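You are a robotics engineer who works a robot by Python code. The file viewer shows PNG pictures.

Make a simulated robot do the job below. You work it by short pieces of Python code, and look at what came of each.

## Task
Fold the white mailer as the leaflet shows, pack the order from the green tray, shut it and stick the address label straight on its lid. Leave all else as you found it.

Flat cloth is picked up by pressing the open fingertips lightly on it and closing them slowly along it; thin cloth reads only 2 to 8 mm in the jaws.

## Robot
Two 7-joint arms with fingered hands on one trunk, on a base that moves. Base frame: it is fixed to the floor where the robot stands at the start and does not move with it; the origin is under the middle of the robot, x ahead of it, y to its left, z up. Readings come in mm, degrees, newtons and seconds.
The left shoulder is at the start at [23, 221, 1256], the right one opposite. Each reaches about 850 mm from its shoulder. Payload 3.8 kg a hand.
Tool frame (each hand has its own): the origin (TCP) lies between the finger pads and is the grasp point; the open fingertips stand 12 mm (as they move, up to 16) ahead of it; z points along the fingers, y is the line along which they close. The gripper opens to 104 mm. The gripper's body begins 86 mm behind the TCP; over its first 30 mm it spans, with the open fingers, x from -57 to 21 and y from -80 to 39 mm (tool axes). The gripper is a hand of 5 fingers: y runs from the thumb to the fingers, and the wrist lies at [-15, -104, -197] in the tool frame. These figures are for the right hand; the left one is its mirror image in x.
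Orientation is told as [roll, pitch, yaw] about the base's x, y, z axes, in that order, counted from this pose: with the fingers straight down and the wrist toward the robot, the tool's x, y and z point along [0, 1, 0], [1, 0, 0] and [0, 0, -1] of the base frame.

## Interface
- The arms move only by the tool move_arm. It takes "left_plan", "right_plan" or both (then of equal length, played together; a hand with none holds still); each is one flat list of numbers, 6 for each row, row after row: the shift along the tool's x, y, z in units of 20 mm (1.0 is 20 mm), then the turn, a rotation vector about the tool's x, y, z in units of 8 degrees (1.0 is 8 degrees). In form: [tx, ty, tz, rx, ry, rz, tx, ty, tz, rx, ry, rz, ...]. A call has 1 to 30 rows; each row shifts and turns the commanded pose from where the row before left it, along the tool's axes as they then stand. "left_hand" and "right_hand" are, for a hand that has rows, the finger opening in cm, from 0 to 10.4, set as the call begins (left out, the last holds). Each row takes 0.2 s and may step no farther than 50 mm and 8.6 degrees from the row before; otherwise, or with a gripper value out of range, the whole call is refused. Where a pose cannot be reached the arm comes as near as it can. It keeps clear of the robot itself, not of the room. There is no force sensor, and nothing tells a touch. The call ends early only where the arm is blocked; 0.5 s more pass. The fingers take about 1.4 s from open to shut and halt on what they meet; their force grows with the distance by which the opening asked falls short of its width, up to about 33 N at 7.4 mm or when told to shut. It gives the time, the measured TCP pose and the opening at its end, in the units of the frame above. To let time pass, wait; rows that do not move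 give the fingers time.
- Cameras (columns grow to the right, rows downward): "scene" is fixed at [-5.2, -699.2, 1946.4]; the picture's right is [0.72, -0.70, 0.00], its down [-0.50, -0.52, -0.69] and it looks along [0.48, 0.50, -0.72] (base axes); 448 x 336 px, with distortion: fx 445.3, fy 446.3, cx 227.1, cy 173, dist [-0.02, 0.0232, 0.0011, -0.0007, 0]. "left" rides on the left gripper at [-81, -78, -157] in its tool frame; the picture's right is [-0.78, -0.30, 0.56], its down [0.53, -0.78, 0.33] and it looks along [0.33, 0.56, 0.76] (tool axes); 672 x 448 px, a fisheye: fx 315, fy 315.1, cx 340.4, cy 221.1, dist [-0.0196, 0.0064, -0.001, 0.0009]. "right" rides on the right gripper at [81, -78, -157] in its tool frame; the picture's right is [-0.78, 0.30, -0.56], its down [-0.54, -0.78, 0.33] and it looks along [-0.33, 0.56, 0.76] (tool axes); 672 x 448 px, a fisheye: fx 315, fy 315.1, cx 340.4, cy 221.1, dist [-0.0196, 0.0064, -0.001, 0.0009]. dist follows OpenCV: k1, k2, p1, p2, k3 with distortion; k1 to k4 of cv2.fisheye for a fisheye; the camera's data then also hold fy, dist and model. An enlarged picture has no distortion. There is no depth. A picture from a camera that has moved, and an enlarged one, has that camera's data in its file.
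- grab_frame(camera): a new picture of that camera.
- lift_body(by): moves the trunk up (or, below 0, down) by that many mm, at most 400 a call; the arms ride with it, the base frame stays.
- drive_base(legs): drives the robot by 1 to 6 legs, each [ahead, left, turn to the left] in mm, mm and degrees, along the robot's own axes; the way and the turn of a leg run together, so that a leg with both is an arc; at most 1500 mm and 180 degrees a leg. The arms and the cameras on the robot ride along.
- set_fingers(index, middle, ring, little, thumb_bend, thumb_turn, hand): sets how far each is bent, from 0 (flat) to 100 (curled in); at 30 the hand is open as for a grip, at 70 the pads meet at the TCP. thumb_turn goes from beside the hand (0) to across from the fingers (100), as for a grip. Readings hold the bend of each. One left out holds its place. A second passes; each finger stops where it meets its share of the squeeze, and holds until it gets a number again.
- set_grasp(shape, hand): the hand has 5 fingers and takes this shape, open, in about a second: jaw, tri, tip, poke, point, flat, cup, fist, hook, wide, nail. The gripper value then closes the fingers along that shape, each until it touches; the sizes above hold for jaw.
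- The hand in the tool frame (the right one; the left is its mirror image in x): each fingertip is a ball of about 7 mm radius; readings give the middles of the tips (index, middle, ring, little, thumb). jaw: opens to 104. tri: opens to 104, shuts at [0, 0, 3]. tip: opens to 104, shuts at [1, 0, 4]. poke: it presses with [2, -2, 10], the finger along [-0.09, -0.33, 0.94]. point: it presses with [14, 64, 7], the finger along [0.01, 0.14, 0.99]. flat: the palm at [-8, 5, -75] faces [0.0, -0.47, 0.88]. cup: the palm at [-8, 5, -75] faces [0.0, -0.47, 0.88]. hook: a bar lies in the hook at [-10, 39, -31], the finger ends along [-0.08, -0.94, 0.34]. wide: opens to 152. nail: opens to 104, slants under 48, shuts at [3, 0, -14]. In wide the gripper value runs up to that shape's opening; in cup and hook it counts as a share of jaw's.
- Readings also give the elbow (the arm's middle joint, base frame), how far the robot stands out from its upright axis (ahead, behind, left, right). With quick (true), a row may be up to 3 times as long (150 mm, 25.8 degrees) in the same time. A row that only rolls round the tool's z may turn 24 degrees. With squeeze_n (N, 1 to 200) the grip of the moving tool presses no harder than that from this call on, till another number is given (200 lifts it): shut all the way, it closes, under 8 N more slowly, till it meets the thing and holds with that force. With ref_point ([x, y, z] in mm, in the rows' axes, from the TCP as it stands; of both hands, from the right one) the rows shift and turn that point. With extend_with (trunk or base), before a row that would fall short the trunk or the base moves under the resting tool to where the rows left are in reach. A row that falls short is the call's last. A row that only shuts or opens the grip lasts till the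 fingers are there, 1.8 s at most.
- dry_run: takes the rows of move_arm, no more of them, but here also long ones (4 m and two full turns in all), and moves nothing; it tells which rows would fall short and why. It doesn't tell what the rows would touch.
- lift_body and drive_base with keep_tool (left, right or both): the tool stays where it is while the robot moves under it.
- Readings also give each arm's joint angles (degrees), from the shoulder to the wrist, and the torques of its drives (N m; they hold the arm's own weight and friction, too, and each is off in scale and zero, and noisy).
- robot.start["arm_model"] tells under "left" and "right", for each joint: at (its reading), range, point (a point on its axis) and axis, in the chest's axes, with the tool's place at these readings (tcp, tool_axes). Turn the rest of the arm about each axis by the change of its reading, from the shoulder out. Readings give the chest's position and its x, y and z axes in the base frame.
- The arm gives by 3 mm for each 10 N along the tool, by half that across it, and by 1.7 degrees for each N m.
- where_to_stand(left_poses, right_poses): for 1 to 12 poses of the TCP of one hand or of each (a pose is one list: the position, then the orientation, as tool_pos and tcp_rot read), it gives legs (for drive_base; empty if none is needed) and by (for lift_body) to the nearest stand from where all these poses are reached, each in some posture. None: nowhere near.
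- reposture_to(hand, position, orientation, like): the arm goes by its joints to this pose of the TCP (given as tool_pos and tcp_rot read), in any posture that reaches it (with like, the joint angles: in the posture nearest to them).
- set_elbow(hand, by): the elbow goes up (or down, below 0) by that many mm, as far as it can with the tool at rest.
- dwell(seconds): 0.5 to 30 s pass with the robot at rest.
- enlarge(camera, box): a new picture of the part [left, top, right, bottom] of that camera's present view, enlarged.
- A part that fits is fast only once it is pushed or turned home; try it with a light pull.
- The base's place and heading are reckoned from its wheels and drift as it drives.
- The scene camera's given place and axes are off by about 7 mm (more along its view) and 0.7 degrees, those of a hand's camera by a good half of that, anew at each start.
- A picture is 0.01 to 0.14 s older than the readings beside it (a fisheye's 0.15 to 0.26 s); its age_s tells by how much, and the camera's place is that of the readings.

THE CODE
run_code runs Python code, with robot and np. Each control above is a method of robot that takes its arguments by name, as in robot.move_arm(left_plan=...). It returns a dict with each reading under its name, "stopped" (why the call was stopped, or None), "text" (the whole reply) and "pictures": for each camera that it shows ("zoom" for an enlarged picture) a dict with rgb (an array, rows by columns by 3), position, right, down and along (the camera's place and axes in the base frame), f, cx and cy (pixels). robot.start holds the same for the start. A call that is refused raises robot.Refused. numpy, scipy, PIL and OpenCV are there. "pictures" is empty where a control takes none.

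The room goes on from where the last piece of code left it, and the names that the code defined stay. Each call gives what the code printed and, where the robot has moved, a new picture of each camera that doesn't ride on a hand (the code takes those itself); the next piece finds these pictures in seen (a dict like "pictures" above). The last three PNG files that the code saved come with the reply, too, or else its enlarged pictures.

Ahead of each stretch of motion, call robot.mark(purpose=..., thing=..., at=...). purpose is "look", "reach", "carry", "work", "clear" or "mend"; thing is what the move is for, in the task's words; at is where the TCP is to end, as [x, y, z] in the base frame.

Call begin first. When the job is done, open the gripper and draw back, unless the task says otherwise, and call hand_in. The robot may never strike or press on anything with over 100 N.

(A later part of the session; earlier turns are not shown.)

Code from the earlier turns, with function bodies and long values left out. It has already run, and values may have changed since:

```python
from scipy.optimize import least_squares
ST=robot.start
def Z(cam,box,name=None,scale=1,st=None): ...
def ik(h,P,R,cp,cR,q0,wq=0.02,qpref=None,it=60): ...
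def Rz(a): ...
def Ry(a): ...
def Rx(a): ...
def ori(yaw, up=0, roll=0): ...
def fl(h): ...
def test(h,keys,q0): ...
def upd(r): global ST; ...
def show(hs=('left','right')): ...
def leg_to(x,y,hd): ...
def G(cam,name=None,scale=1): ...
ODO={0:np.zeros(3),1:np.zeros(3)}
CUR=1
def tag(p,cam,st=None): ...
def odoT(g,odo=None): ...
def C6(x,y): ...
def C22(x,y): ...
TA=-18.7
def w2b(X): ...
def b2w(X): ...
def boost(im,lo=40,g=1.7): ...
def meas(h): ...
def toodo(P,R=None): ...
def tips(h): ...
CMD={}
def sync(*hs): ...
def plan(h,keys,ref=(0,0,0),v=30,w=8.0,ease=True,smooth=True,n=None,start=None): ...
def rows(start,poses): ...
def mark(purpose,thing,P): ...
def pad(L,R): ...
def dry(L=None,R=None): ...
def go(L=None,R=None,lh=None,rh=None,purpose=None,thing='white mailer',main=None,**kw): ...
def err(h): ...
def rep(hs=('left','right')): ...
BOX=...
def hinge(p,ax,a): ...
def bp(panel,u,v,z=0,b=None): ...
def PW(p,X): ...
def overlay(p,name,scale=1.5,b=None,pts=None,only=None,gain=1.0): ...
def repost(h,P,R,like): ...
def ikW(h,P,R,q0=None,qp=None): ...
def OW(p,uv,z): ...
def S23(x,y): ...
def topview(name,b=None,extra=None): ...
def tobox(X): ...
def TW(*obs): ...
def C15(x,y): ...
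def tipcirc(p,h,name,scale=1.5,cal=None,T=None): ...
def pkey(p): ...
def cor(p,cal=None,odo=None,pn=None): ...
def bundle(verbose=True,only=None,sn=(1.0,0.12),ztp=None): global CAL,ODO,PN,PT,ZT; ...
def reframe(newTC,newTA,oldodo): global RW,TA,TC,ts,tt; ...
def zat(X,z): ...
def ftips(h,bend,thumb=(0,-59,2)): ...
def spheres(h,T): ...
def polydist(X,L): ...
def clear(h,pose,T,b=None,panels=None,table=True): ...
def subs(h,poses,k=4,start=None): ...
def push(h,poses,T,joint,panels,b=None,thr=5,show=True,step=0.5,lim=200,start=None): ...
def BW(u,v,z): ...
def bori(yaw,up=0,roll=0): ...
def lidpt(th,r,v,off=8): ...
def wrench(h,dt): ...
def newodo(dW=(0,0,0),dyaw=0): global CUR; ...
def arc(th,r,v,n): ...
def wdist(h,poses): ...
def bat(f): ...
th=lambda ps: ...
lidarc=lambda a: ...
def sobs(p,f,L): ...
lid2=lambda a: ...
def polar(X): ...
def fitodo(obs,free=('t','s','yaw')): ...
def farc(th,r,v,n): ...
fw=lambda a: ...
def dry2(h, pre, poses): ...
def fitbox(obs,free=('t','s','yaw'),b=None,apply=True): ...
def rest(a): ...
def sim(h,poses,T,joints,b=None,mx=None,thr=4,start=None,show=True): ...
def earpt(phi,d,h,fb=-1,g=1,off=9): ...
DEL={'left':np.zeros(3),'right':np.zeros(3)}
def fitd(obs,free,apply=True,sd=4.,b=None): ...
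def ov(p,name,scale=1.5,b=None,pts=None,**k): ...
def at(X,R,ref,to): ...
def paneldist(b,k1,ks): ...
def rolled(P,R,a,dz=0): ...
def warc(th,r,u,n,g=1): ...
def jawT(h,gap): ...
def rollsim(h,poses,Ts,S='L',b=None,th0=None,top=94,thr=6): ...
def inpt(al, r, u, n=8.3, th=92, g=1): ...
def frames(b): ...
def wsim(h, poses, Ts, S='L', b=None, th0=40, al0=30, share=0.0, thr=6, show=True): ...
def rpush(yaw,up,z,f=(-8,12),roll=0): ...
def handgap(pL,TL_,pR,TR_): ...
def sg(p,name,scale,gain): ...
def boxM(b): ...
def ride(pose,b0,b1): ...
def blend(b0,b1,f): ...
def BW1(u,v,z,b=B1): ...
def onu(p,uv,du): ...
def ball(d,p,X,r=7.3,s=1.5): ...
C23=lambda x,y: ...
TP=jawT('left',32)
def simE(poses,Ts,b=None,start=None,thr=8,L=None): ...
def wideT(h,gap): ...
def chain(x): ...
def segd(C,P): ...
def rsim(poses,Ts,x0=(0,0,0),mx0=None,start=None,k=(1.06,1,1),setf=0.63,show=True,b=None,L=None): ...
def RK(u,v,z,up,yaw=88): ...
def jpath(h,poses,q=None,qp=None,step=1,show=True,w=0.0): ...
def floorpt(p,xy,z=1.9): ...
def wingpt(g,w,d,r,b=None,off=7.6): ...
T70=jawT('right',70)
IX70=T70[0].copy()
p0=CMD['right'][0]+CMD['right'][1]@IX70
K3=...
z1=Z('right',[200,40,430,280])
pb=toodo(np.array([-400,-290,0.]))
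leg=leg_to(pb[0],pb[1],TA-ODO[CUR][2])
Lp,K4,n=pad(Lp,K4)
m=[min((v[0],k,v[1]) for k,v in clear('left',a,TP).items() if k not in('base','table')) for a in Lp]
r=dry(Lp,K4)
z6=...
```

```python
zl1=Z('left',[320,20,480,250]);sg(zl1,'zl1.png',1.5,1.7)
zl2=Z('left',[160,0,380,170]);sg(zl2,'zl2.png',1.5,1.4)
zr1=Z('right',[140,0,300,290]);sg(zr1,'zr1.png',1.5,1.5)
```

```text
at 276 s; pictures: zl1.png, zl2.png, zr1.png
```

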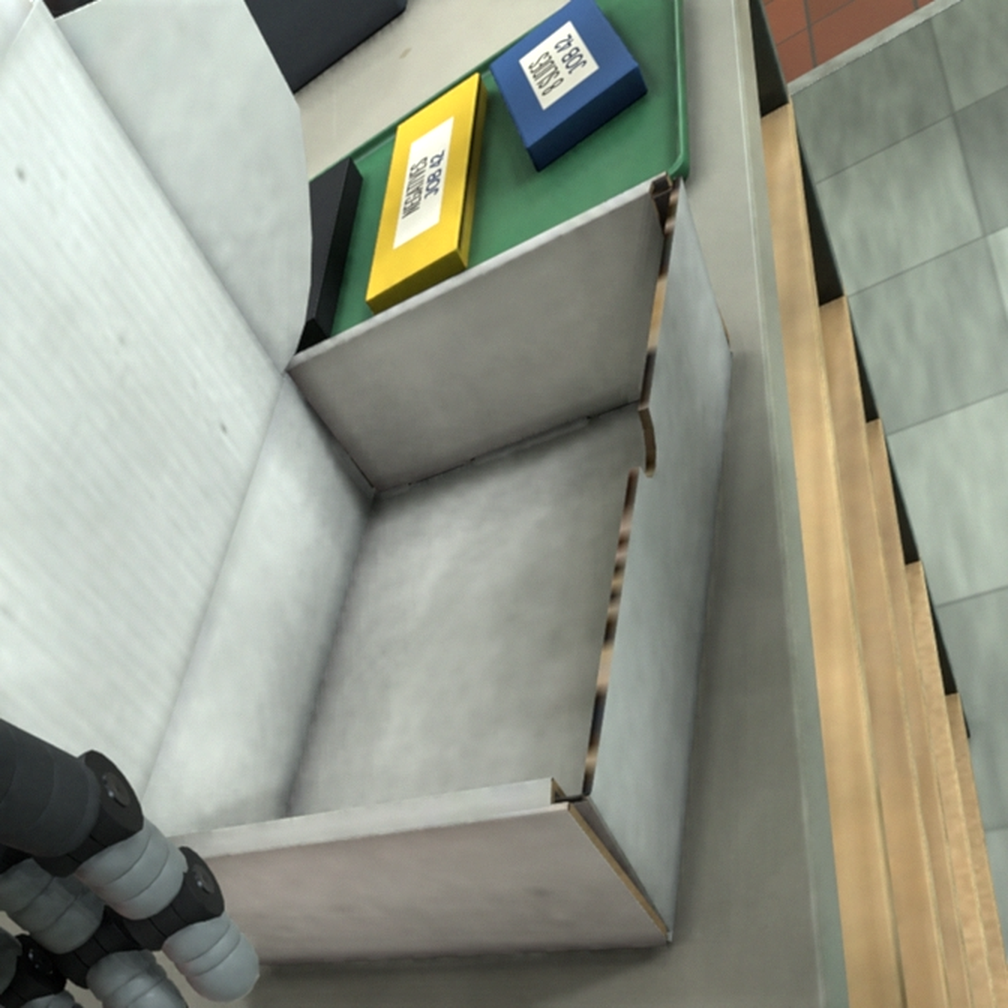

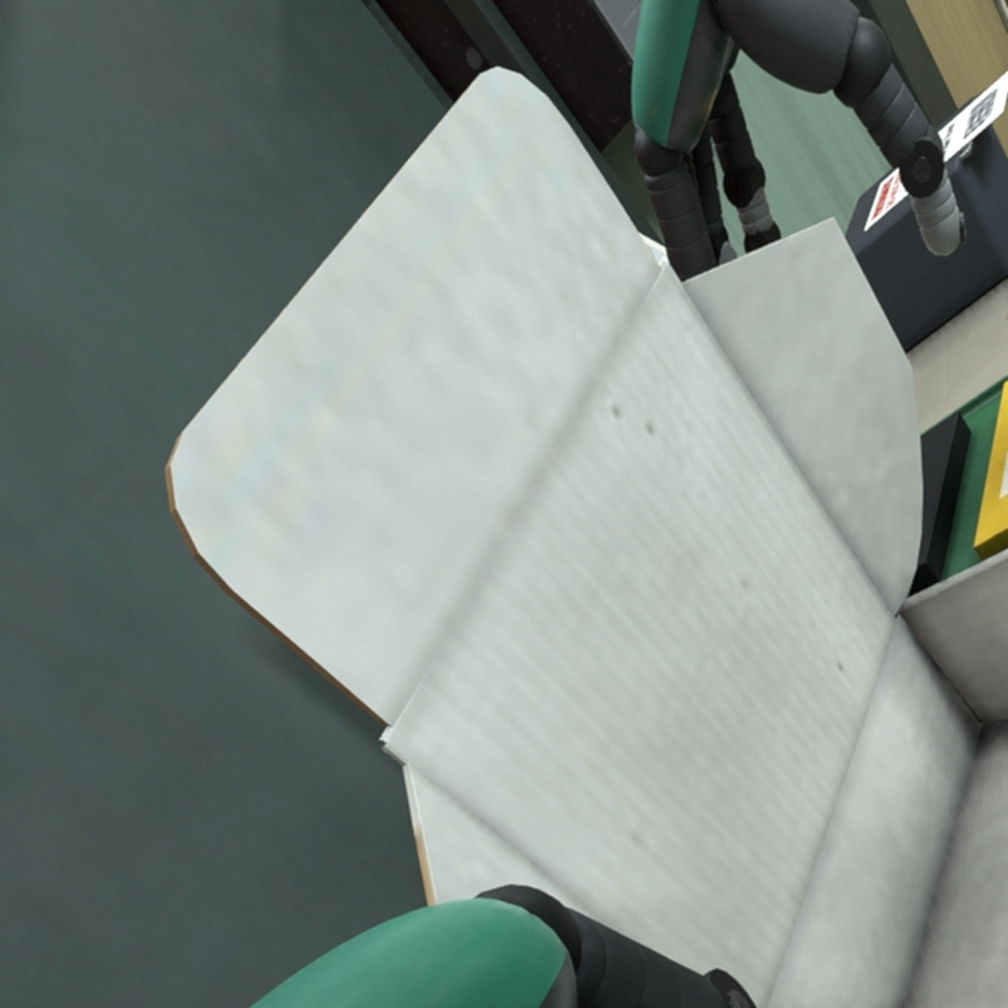

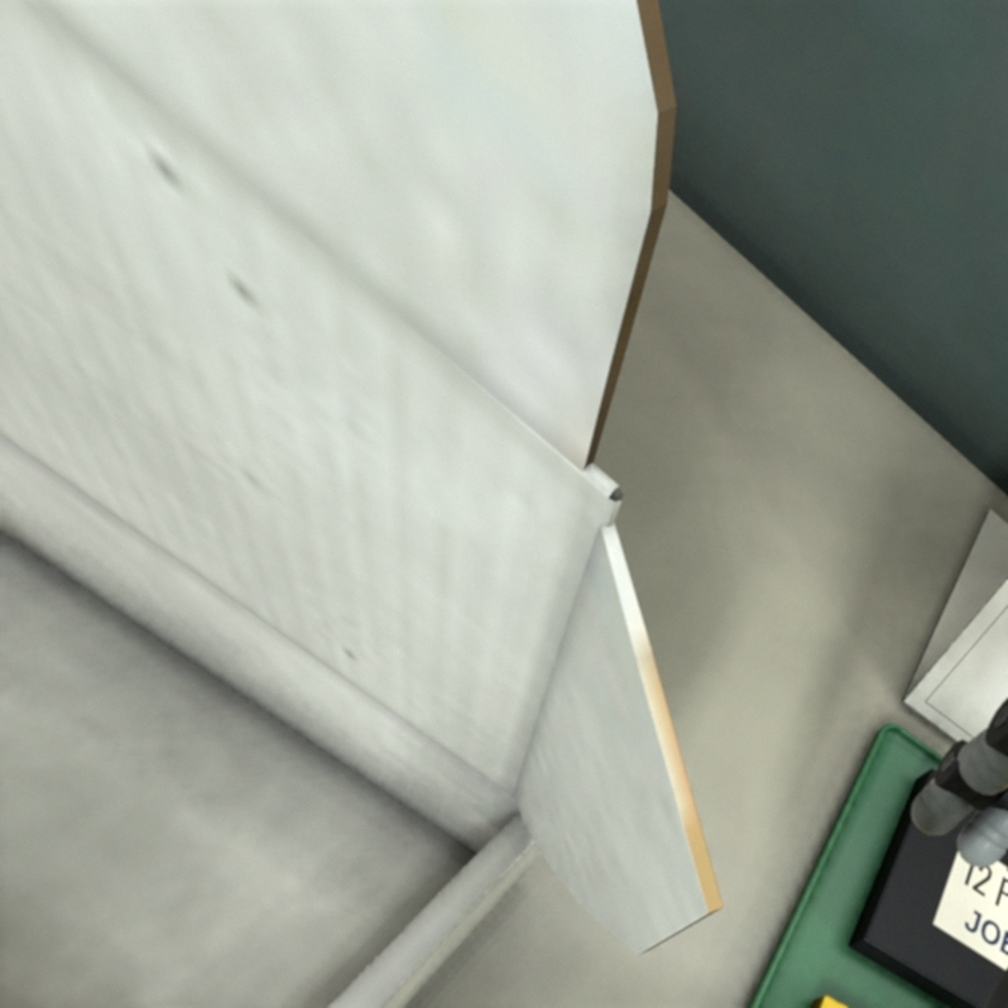

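```python
zr2=Z('right',[30,190,230,400]);sg(zr2,'zr2.png',1.5,1.7)
zs1=Z('scene',[160,50,220,110]);sg(zs1,'zs1.png',2.3,1.4)
zs2=Z('scene',[130,100,210,170]);sg(zs2,'zs2.png',2.3,1.5)
```

```text
at 276 s; pictures: zr2.png, zs1.png, zs2.png
```

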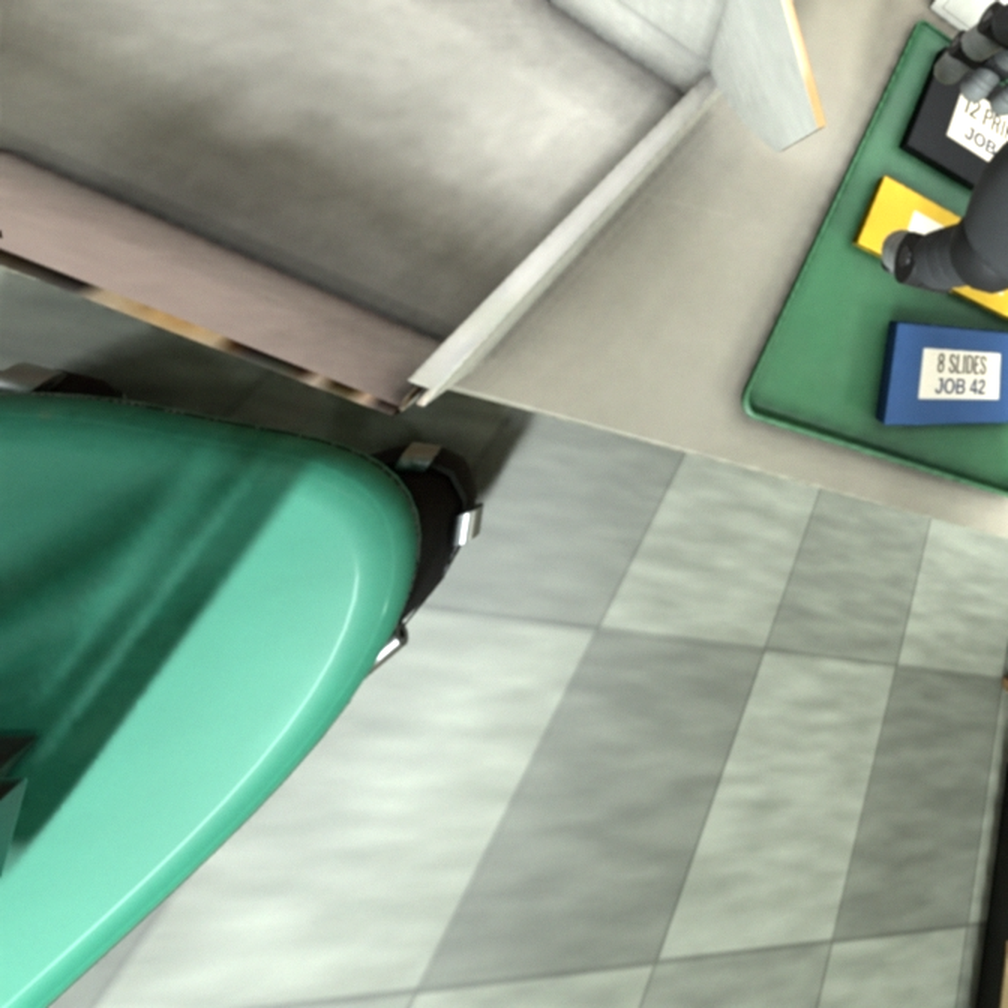

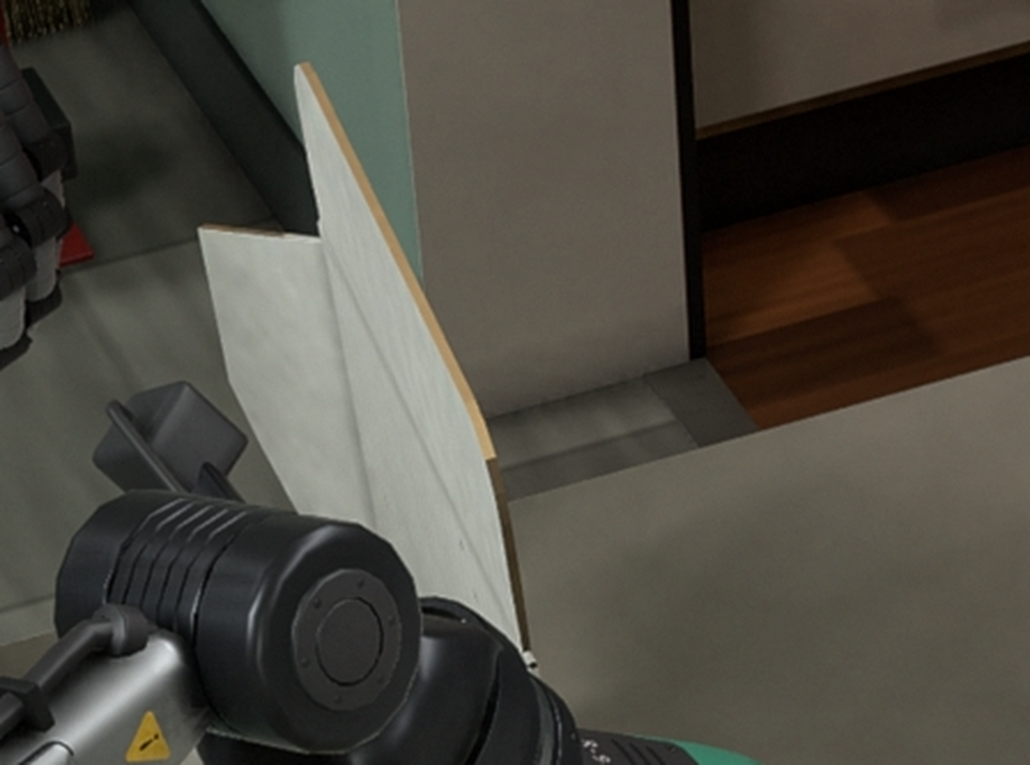

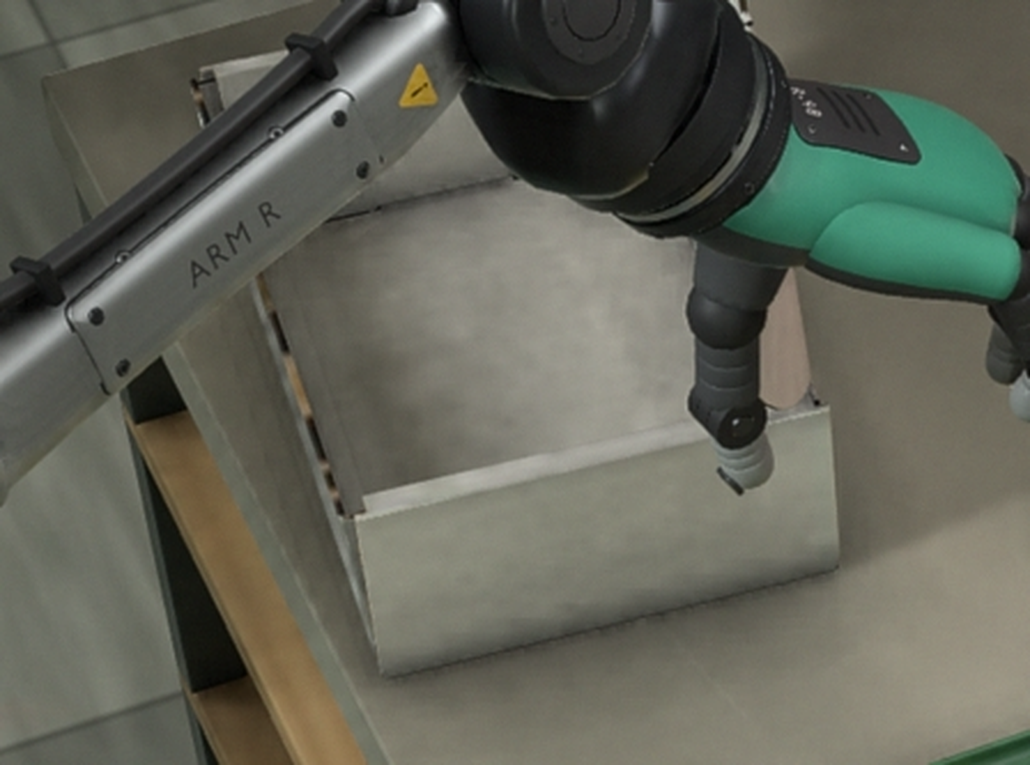

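```python
obs=sobs(zl1,C15,[(667,175,'oR',-76.5,-188),(681,180,'F',-144,-114),(644,406,'F',-144,-11),(632,472,'F',-144,11),(587,796,'F',-144,114),(568,805,'oL',-76.5,188),(668,938,'oL',-76.5,117.5),(731,350,'oR',-76.5,-117.5),(284,372,'lid',145,-106),(553,779,'pL',-72,194.5)])
obs+=sobs(zl2,C15,[(834,218,'wR',263,-166),(684,280,'wR',283,-106),(384,742,'lid',290,106),(406,764,'wL',283,106),(665,258,'lid',290,-106),(180,436,'tuck',354,80),(482,72,'tuck',354,-80),(896,615,'lid',145,-106)])
obs+=sobs(zr1,C15,[(615,494,'lid',290,-106),(590,465,'tuck',290,-101),(610,526,'wR',283,-106),(713,909,'wR',263,-166),(643,952,'wR',209,-166),(537,842,'oR',76.5,-188)])
obs+=sobs(zr2,C15,[(422,405,'oR',-76.5,-188),(399,410,'F',-144,-114),(411,381,'pR',-72,-194.5)])
obs+=sobs(zs1,C23,[(199,229,'wL',263,166),(229,380,'wL',209,166),(319,237,'wL',283,106),(531,662,'lid',290,-106),(490,458,'tuck',354,-80)])
obs+=sobs(zs2,C23,[(357,517,'oR',-76.5,-188),(381,676,'oR',-76.5,-117.5),(838,568,'oR',76.5,-117.5),(829,408,'oR',76.5,-188),(201,68,'oL',-76.5,188),(342,515,'F',-144,-114)])
b=fitd(obs,['t','s','yaw','B','lid','tuck','wR','wL','F','oL','oR'],apply=True,b=dict(BOX,lid=3,wR=35))
# free triangulation of some points with these offsets
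def tri(k,u,v):
    O=[(p,uv) for p,uv,kk,uu,vv in obs if (kk,uu,vv)==(k,u,v)]
    X0=bp(k,u,v)
    f=lambda X:np.concatenate([(PW(p,X-DEL.get(p['cam'],0))[0]-np.array(uv))/(cor(p)['f']/np.linalg.norm(cor(p)['position']-w2b(X0))) for p,uv in O])
    s=least_squares(f,X0);print(k,u,v,len(O),'model',np.round(tobox(X0),1),'seen',np.round(tobox(s.x),1),'res',np.round(np.abs(s.fun).max(),1))
for k in [('oR',-76.5,-188),('F',-144,-114),('oL',-76.5,188),('oR',76.5,-188),('oR',-76.5,-117.5),('lid',290,-106),('wR',263,-166),('wR',283,-106),('wL',283,106),('tuck',354,-80)]: tri(*k)
```

```text
{'t': 95.4, 's': -237.9, 'yaw': -6.7, 'B': 92.1, 'lid': 1.6, 'tuck': -0.4, 'wR': 32.6, 'wL': 29.1, 'F': 86.1, 'oL': 90.3, 'oR': 89.7} hand offsets {'left': array([ 4.1, -2.8,  0.7]), 'right': array([ 3.8, -1.1, -0.8])} res [ 3.4  2.5  2.2  2.9  1.8  1.5  2.1  1.4  3.2  1.1  3.7  2.9  1.7  3.2  2.8  0.9  1.9  2.4  1.9  3.1  1.9  1.4  1.8 21.1  2.2  1.3  1.   0.3  1.7  5.5  3.1
 23.7  2.3  1.1  1.   0.3  1.1  1. ]
oR -76.5 -188 3 model [ -76.  -117.2   71.9] seen [ -75.8 -117.5   70.5] res 1.2
F -144 -114 3 model [ -79.2 -113.3   70.2] seen [ -79.4 -113.6   69. ] res 0.7
oL -76.5 188 2 model [-76.  116.4  71.9] seen [-76.4 116.6  71.2] res 0.6
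oR 76.5 -188 2 model [  76.  -117.2   71.9] seen [  70.1 -117.3   68.9] res 5.3
oR -76.5 -117.5 2 model [ -76.  -116.8    1.8] seen [ -75.3 -116.8    1.6] res 0.0
lid 290 -106 3 model [  62.6 -105.4  215.1] seen [  62.1 -105.1  216.4] res 0.8
wR 263 -166 2 model [  32.3 -155.6  186.3] seen [  32.7 -155.6  184.8] res 0.0
wR 283 -106 2 model [  63.  -105.4  208.2] seen [  62.1 -106.1  208.7] res 0.3
wL 283 106 2 model [ 63.  105.4 208.2] seen [ 60.2 107.8 209.6] res 0.3
tuck 354 -80 2 model [ 58.9 -79.5 278.7] seen [ 62.7 -90.6 276.5] res 6.3
at 276 s; pictures: none, as the robot has not moved
```

```python
sync()
mark('reach','order in the green tray',np.array([172,-622,150.]))
r=upd(robot.drive_base(legs=[[35,-171,-0.5]],keep_tool='left'));print(r['text'][:300])
sync();rep()
upd(robot.set_grasp(shape='wide',hand='right')) if 0 else None
pR=G('right');ov(pR,'r.png',1.5,pts=[b2w(np.array(v,float)) for k,v in PT.items() if k[:3] in('pri','neg','sl1','sl2','sl3','sl4')]);pL=G('left');ov(pL,'l.png',1.5)
```

```text
t: 280.5
left_tool_pos: [734.8, 538.7, 981.9]
left_tcp_rot: [0.0, -10.2, -82.9]
left_finger_gap: 34.6
left_shape: jaw
left_bend: [58.0, 58.0, 58.0, 58.0, 56.0, 100.0]
left_fingertips: [[-5.8, 23.2, 3.6], [10.8, 23.5, 3.7], [28.3, 23.6, -0.5], [42.1, 24.6, -12.1], [0.3, -24.5, 2.0]]
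left_joint angles
t 280.5 stopped None chest [190.7, 443.4, 1259.1]
left W [ 67.2 -23.8 131.2] [ -0.  -10.2 -64.4] err [0. 0. 0.] [0. 0. 0.] gap 34.6 bend [58.0, 58.0, 58.0, 58.0, 56.0, 100.0]
   q [19.9, 54.2, -11.7, 99.6, 93.1, -71.9, -51.2] tq [10.77, 7.57, 6.93, 2.63, 0.51, 0.83, 0.03]
   tipsW [[72.2, -47.5, 131.8], [87.3, -40.6, 131.7], [102.8, -32.4, 135.9], [114.7, -25.5, 147.5], [57.2, -2.3, 124.9]]
right W [ 169.7 -623.5  148.9] [ 0.3  0.2 -0.3] err [0. 0. 0.] [0. 0. 0.] gap 68.8 bend [43.0, 43.0, 43.0, 44.0, 44.0, 99.0]
   q [56.4, 62.7, -53.6, 94.2, 57.3, -61.6, 30.1] tq [14.04, 5.18, 7.07, 2.56, -0.37, 0.48, 0.1]
   tipsW [[212.4, -617.1, 144.4], [212.1, -633.9, 144.0], [211.8, -651.2, 146.9], [212.4, -666.2, 161.0], [126.4, -623.4, 146.1]]
at 280 s; pictures: scene, r.png, l.png
```

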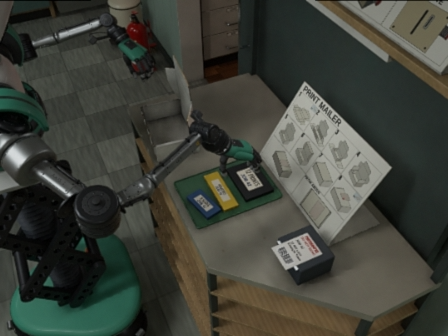

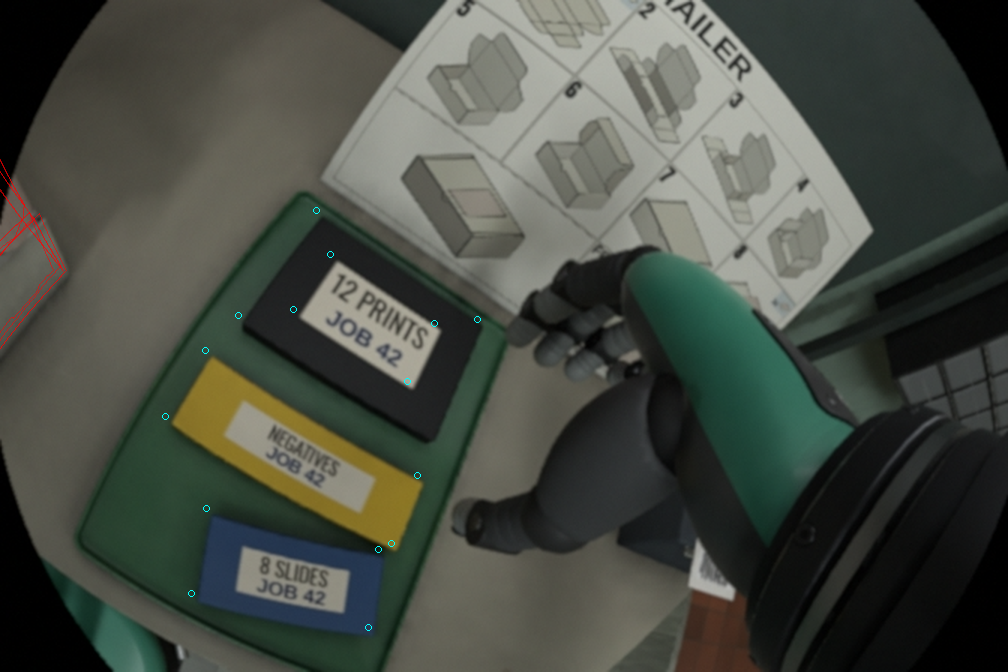

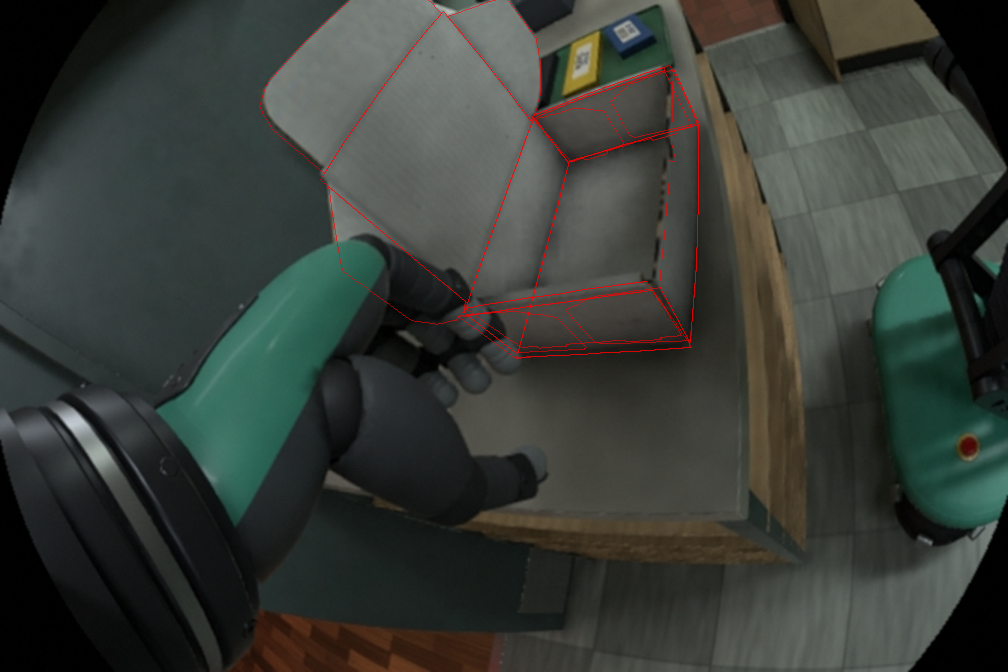

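```python
zt=Z('right',[140,115,350,305]);sg(zt,'zt.png',1.5,1.8)
zu=Z('right',[95,225,305,448]);sg(zu,'zu.png',1.5,1.6)
zf=Z('right',[250,10,490,190]);sg(zf,'zf.png',1.5,1.4)
```

```text
at 280 s; pictures: zt.png, zu.png, zf.png
```

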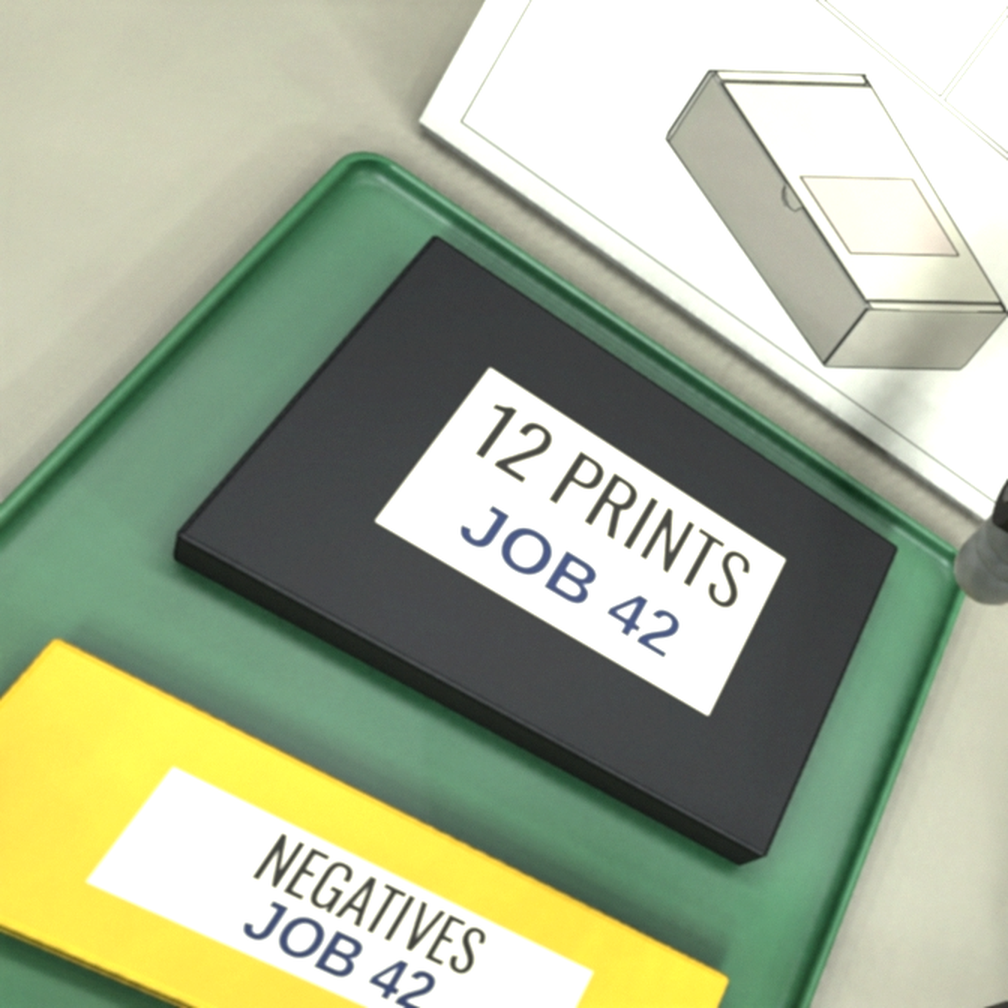

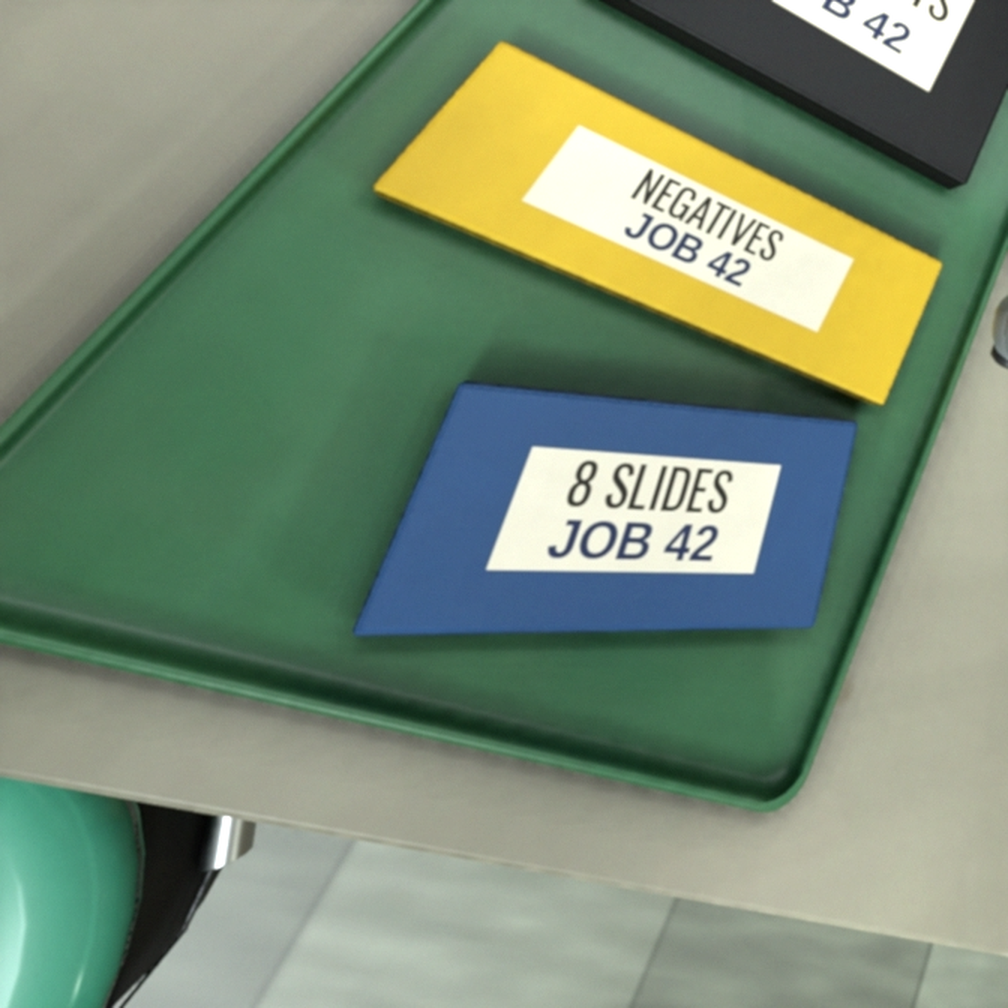

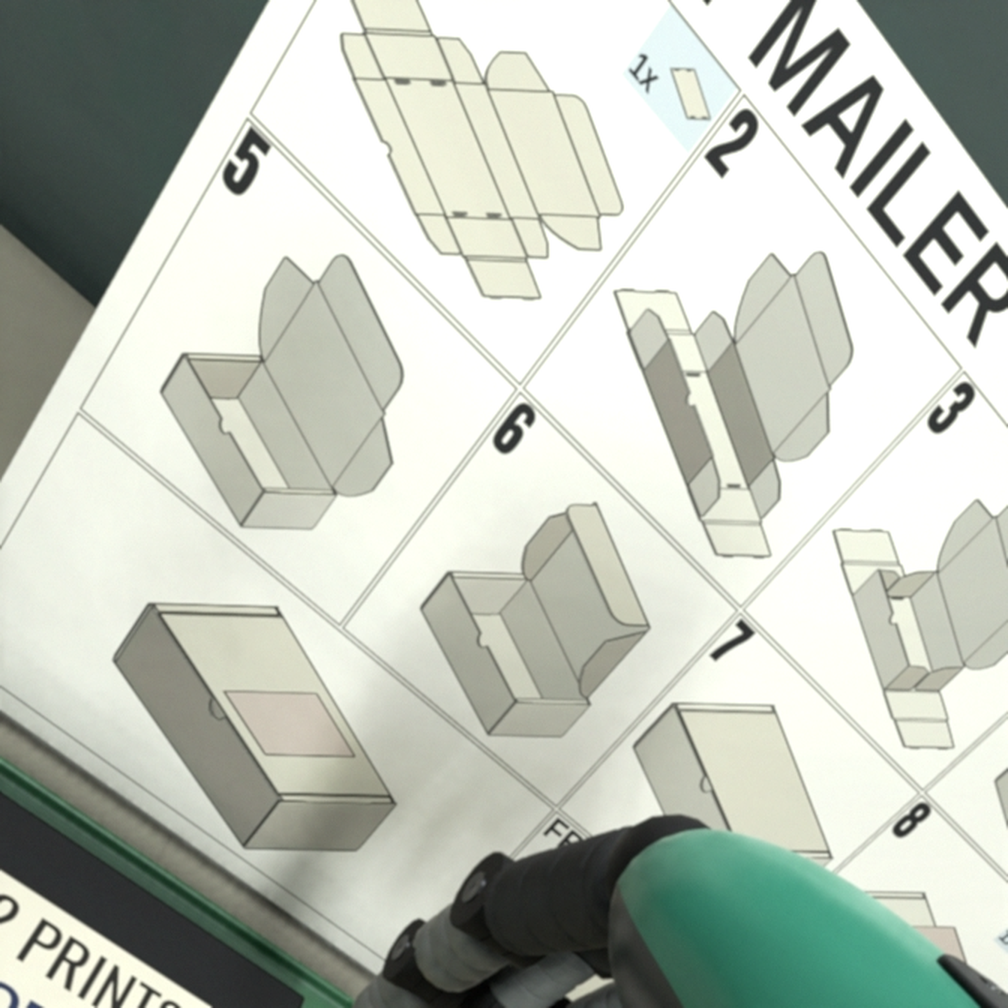

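```python
KP=[(zt,(490,367),'prints lab1'),(zt,(786,559),'prints lab2'),(zt,(709,715),'prints lab3'),(zt,(374,520),'prints lab4'),(zt,(435,237),'prints c1'),(zt,(897,549),'prints c2'),(zt,(177,536),'prints c4'),
(zu,(502,42),'neg1'),(zu,(941,263),'neg2'),(zu,(883,403),'neg3'),(zu,(374,187),'neg4'),(zu,(460,383),'sl1'),(zu,(856,422),'sl2'),(zu,(813,627),'sl3'),(zu,(355,635),'sl4')]
XW={k:b2w(np.array(v,float)) for k,v in PT.items()}
f=lambda d:np.concatenate([(PW(p,XW[k]-d)[0]-np.array(C15(*xy)))/(cor(p)['f']/320) for p,xy,k in KP])
s=least_squares(f,np.zeros(3));print(s.x,np.abs(s.fun).reshape(-1,2).max(1))
dR=s.x
zl1=Z('left',[320,20,480,250]);sg(zl1,'zl1.png',1.5,1.7)
zs=Z('scene',[165,145,295,235]);sg(zs,'zs.png',2.3,1.6)
for nm,xy,z in (('rim a',(470,212),12),('rim b',(700,372),12),('rim c',(930,533),12),('rim corner',(352,157),12),('blk c3',(767,853),18.5),('blk bottom c4',(175,559),4.5),('leaf',(420,122),5)):
    print(nm,np.round(OW(zt,C15(*xy),z-dR[2])[0]+dR,1))
```

```text
[ 6.4  4.7 -1.2] [1.5 0.8 0.4 0.8 1.3 0.5 0.1 1.5 0.5 1.2 1.6 1.6 1.6 2.3 0.7]
rim a [ 318.  -495.7   12. ]
rim b [ 316.8 -568.8   12. ]
rim c [ 315.  -653.3   12. ]
rim corner [ 311.3 -466.1   12. ]
blk c3 [ 199.2 -642.    18.5]
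blk bottom c4 [ 199.4 -493.2    4.5]
leaf [ 339.2 -470.6    5. ]
at 280 s; pictures: zl1.png, zs.png
```

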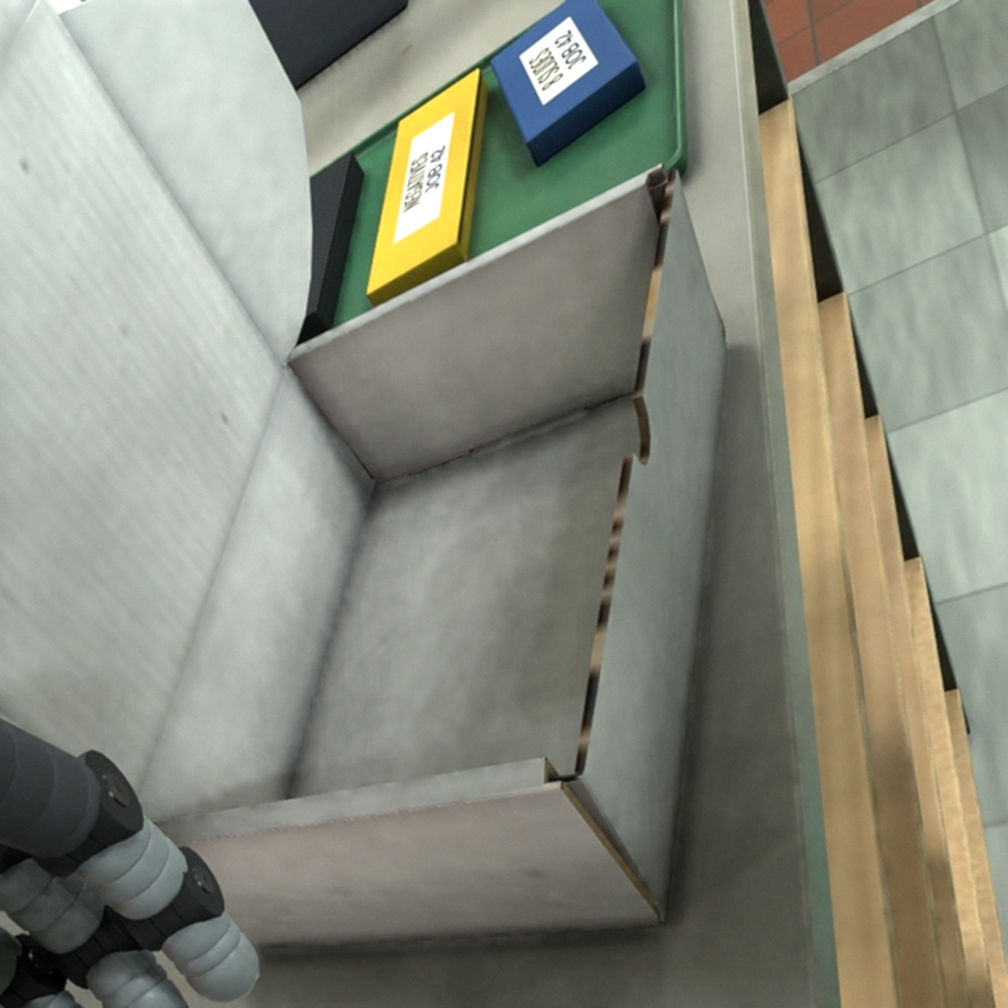

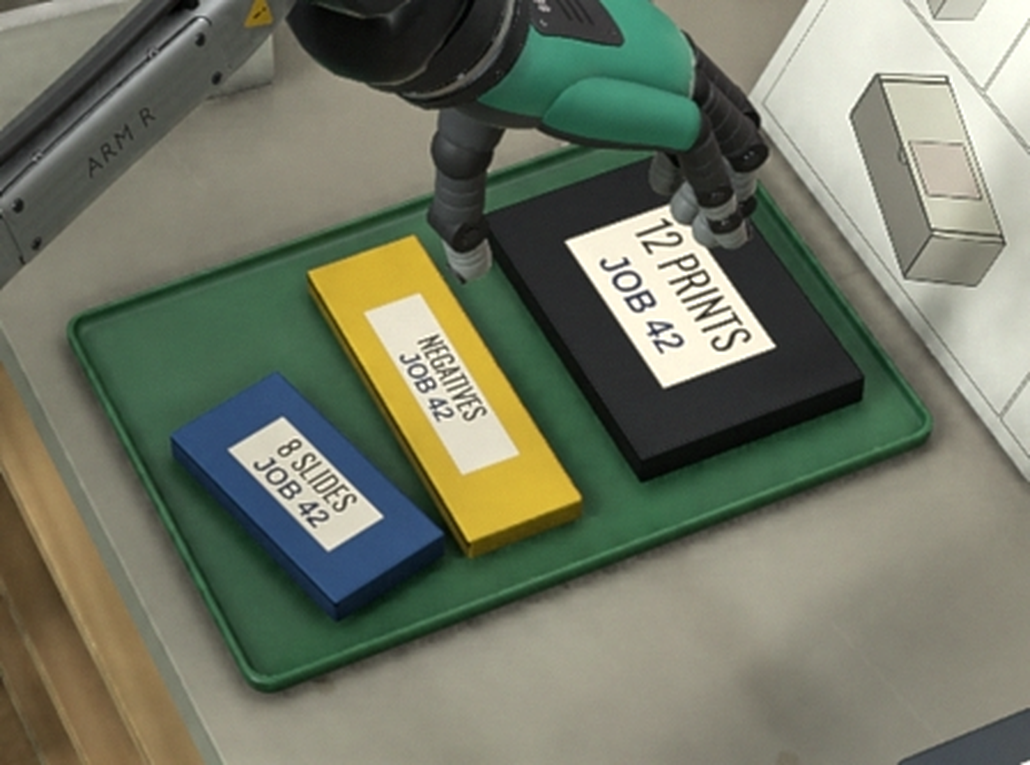

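```python
oL_=sobs(zl1,C15,[(661,166,'oR',-76.5,-188),(676,171,'F',-144,-114),(638,397,'F',-144,-11),(628,457,'F',-144,11),(581,774,'F',-144,114),(562,784,'oL',-76.5,188),(661,918,'oL',-76.5,117.5),(725,343,'oR',-76.5,-117.5),(286,364,'lid',145,-106),(547,758,'pL',-72,194.5)])
f=lambda d:np.concatenate([(PW(p,bp(k,u,v)-d)[0]-np.array(uv))/(cor(p)['f']/350) for p,uv,k,u,v in oL_])
s=least_squares(f,np.zeros(3));dL=s.x;print('left',dL,np.abs(s.fun).reshape(-1,2).max(1))
def tri2(L):
    f=lambda X:np.concatenate([(PW(p,X-d)[0]-np.array(uv))/(cor(p)['f']/np.linalg.norm(cor(p)['position']-w2b(np.array([150,-560,0.])))) for p,uv,d in L])
    s=least_squares(f,np.array([150,-560,10.]));return np.round(s.x,1),round(float(np.abs(s.fun).max()),1)
print('near right rim',tri2([(zs,C23(262,680),0),(zu,C15(782,797),dR)]))
print('black c3',tri2([(zs,C23(641,462),0),(zt,C15(767,853),dR)]),'bottom',tri2([(zs,C23(642,480),0),(zt,C15(742,863),dR)]))
print('yellow',tri2([(zs,C23(469,543),0),(zu,C15(883,403),dR)]),tri2([(zs,C23(308,272),0),(zu,C15(374,187),dR)]))
print('blue',tri2([(zs,C23(335,603),0),(zu,C15(813,627),dR)]),tri2([(zs,C23(172,438),0),(zu,C15(355,635),dR)]),np.round(OW(zs,C23(337,620),4.5)[0],1))
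for z in (8,10,12): print(z,[np.round(OW(zs,C23(*xy),z)[0],1) for xy in ((880,365),(825,280))],np.round(OW(zt,C15(700,372),z-dR[2])[0]+dR,1))
dd=np.r_[dR[:2],0];newodo(dd);sync();DEL['right']=dR-dd;DEL['left']=dL-dd;print(DEL,CMD['right'][0])
```

```text
left [1.  4.  1.9] [0.6 1.7 0.5 0.6 0.7 0.9 1.6 0.7 2.3 0.7]
near right rim (array([  21.9, -666.5,    6.2]), 2.1)
black c3 (array([ 198.7, -642. ,   18.2]), 0.5) bottom (array([ 198.8, -641.4,    5.5]), 0.4)
yellow (array([ 120.4, -646.4,   13.5]), 0.2) (array([ 121.6, -486.7,   14. ]), 0.7)
blue (array([  60.2, -652.2,   15.7]), 0.7) (array([  35. , -546. ,   13.8]), 0.8) [  61.4 -652.2    4.5]
8 [array([ 314.3, -630.7,    8. ]), array([ 317.1, -579.2,    8. ])] [ 319.7 -569.2    8. ]
10 [array([ 313.3, -632.2,   10. ]), array([ 316.1, -580.8,   10. ])] [ 318.2 -569.    10. ]
12 [array([ 312.3, -633.7,   12. ]), array([ 315.1, -582.4,   12. ])] [ 316.8 -568.8   12. ]
{'left': array([-5.5, -0.6,  1.9]), 'right': array([ 0. ,  0. , -1.2])} [ 176.1 -618.8  148.9]
at 280 s; pictures: none, as the robot has not moved
```

```python
newodo((-2.9,-5.0,0),0.5);sync();DEL['left']=np.array([0,0,1.9]);print(CMD['right'][0],CMD['left'][0])
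T116=jawT('right',104).copy();T116[:4,1]+=6;T116[4,1]-=6;T116[:,2]-=2.5
GB=np.array([247.5,-562.5,19.])
P1=plan('right',[(np.array([232,-575,95.]),ori(-0.3,0)),(np.array([247,-563,48.]),None),(GB,None)],(0,0,0),v=30)
S,N=spheres('right',T116);X=P1[-1][0]+S[:,:3]@P1[-1][1].T
# leaflet plane: foot at t=339, leaning back
n=np.array([-(266-5),0,490-339.]);n/=np.linalg.norm(n)
print('leaflet',min(((P+S[:,:3]@R.T-[339,0,5])@n-S[:,3]).min() for P,R in P1))
r=dry(None,P1)
mark('reach','12 prints, from the green tray',GB)
upd(robot.set_grasp(shape='wide',hand='right'))
go(None,P1[:-2],rh=11.6,purpose='reach',thing='12 prints, from the green tray')
rep(['right'])
pR=G('right');sg(pR,'r.png',1.5,1.5)
```

```text
[ 176.1 -618.9  148.9] [ 68.4 -20.1 131.2]
leaflet 21.9481164030352
dry 7 rows: every row is in reach
right fingertips at the last pose, as now bent (base frame): [[769.0, -41.0, 866.0], [764.0, -57.0, 866.0], [758.0, -72.0, 869.0], [754.0, -86.0, 882.0], [687.0, -18.0, 867.0]]
t 283.1 stopped None chest [190.6, 443.7, 1259.1]
right W [ 243.7 -565.6   65.1] [ 0.1  0.  -0.3] err [-1.2 -0.9  3. ] [ 0.1 -0.   0. ] gap 116.7 bend [28.0, 27.0, 26.0, 23.0, 13.0, 97.0]
   q [57.1, 42.7, -57.8, 72.4, 47.1, -54.7, 29.4] tq [16.17, 3.68, 5.73, 4.04, -0.42, 0.54, 0.13]
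   tipsW [[309.1, -559.8, 65.7], [309.1, -577.7, 65.2], [309.4, -593.5, 68.7], [307.0, -608.7, 88.0], [177.8, -565.1, 67.4]]
at 283 s; pictures: scene, r.png
```

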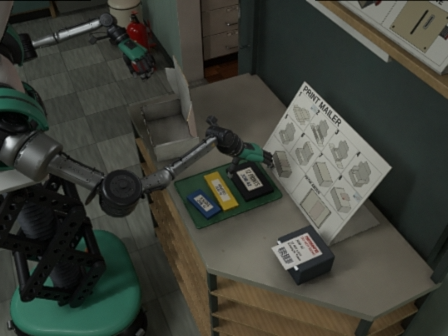

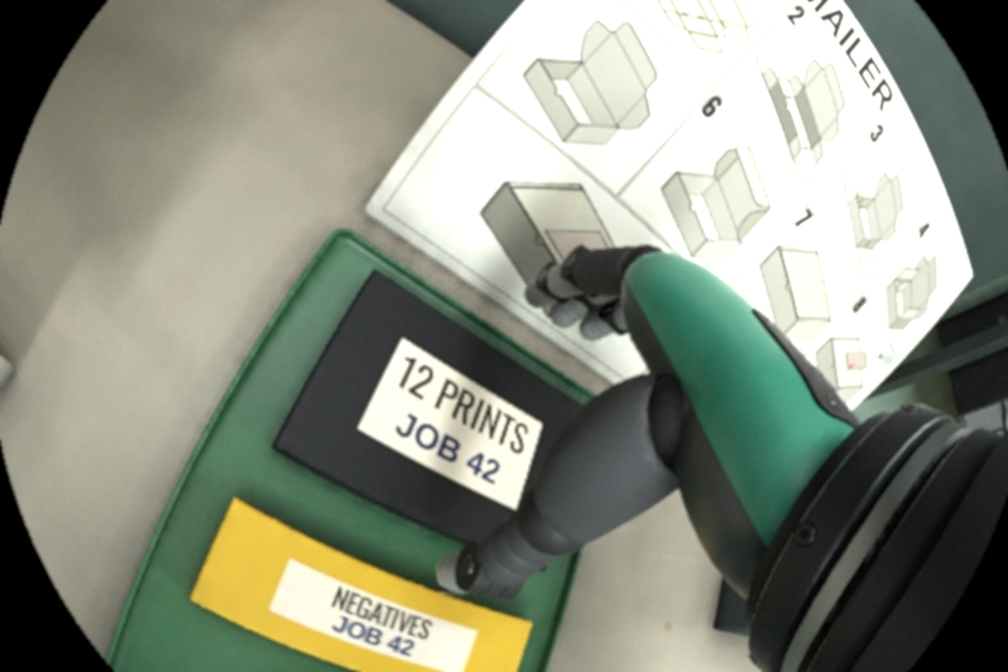

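```python
KP=[((403,336),'prints lab1'),((544,421),'prints lab2'),((516,509),'prints lab3'),((358,428),'prints lab4'),((374,270),'prints c1'),((274,441),'prints c4'),((234,497),'neg1'),((191,598),'neg4')]
f=lambda d:np.concatenate([(PW(pR,XW[k]-d)[0]-np.array(C15(*xy))) for xy,k in KP])
s=least_squares(f,np.zeros(3));print(s.x,np.abs(s.fun).reshape(-1,2).max(1))
d=s.x*[1,1,0]
if np.abs(d).max()<4:
    GB=np.array([250.,-562.5,15.])-d
    P2=plan('right',[(GB+[0,0,16],None),(GB,None)],(0,0,0),v=18)
    go(None,P2,purpose='reach',thing='12 prints, from the green tray')
    print(np.round(tips('right'),1))
    go(None,[P2[-1]]*4,rh=8.5,squeeze_n=16,purpose='reach',thing='12 prints, from the green tray')
    rep(['right'])
    z1=Z('right',[200,140,440,420]);sg(z1,'z1.png',1.5,1.8)
    zs=Z('scene',[205,140,295,215]);sg(zs,'zs.png',2.3,1.6)
```

```text
[ 0.2 -1.1 -3.1] [0.7 1.8 0.3 0.9 1.1 1.6 0.2 1.3]
[[ 315.2 -556.4   17.2]
 [ 315.2 -574.3   16.6]
 [ 315.5 -590.1   20.1]
 [ 313.1 -605.4   39.4]
 [ 184.  -561.7   18.4]]
t 285.8 stopped None chest [190.6, 443.0, 1259.0]
right W [ 249.5 -562.2   18.5] [ 0.3  0.4 -0.3] err [-0.3 -0.8  3.5] [0.3 0.4 0. ] gap 98.9 bend [32.0, 33.0, 33.0, 38.0, 30.0, 97.0]
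   q [55.0, 38.1, -58.5, 64.4, 45.6, -49.1, 27.7] tq [14.92, 2.45, 3.73, 3.04, -0.09, 0.13, -0.01]
   tipsW [[304.9, -555.9, 15.7], [306.3, -573.2, 15.2], [305.6, -590.4, 17.7], [299.7, -605.9, 33.9], [192.9, -561.2, 17.2]]
at 286 s; pictures: scene, z1.png, zs.png
```

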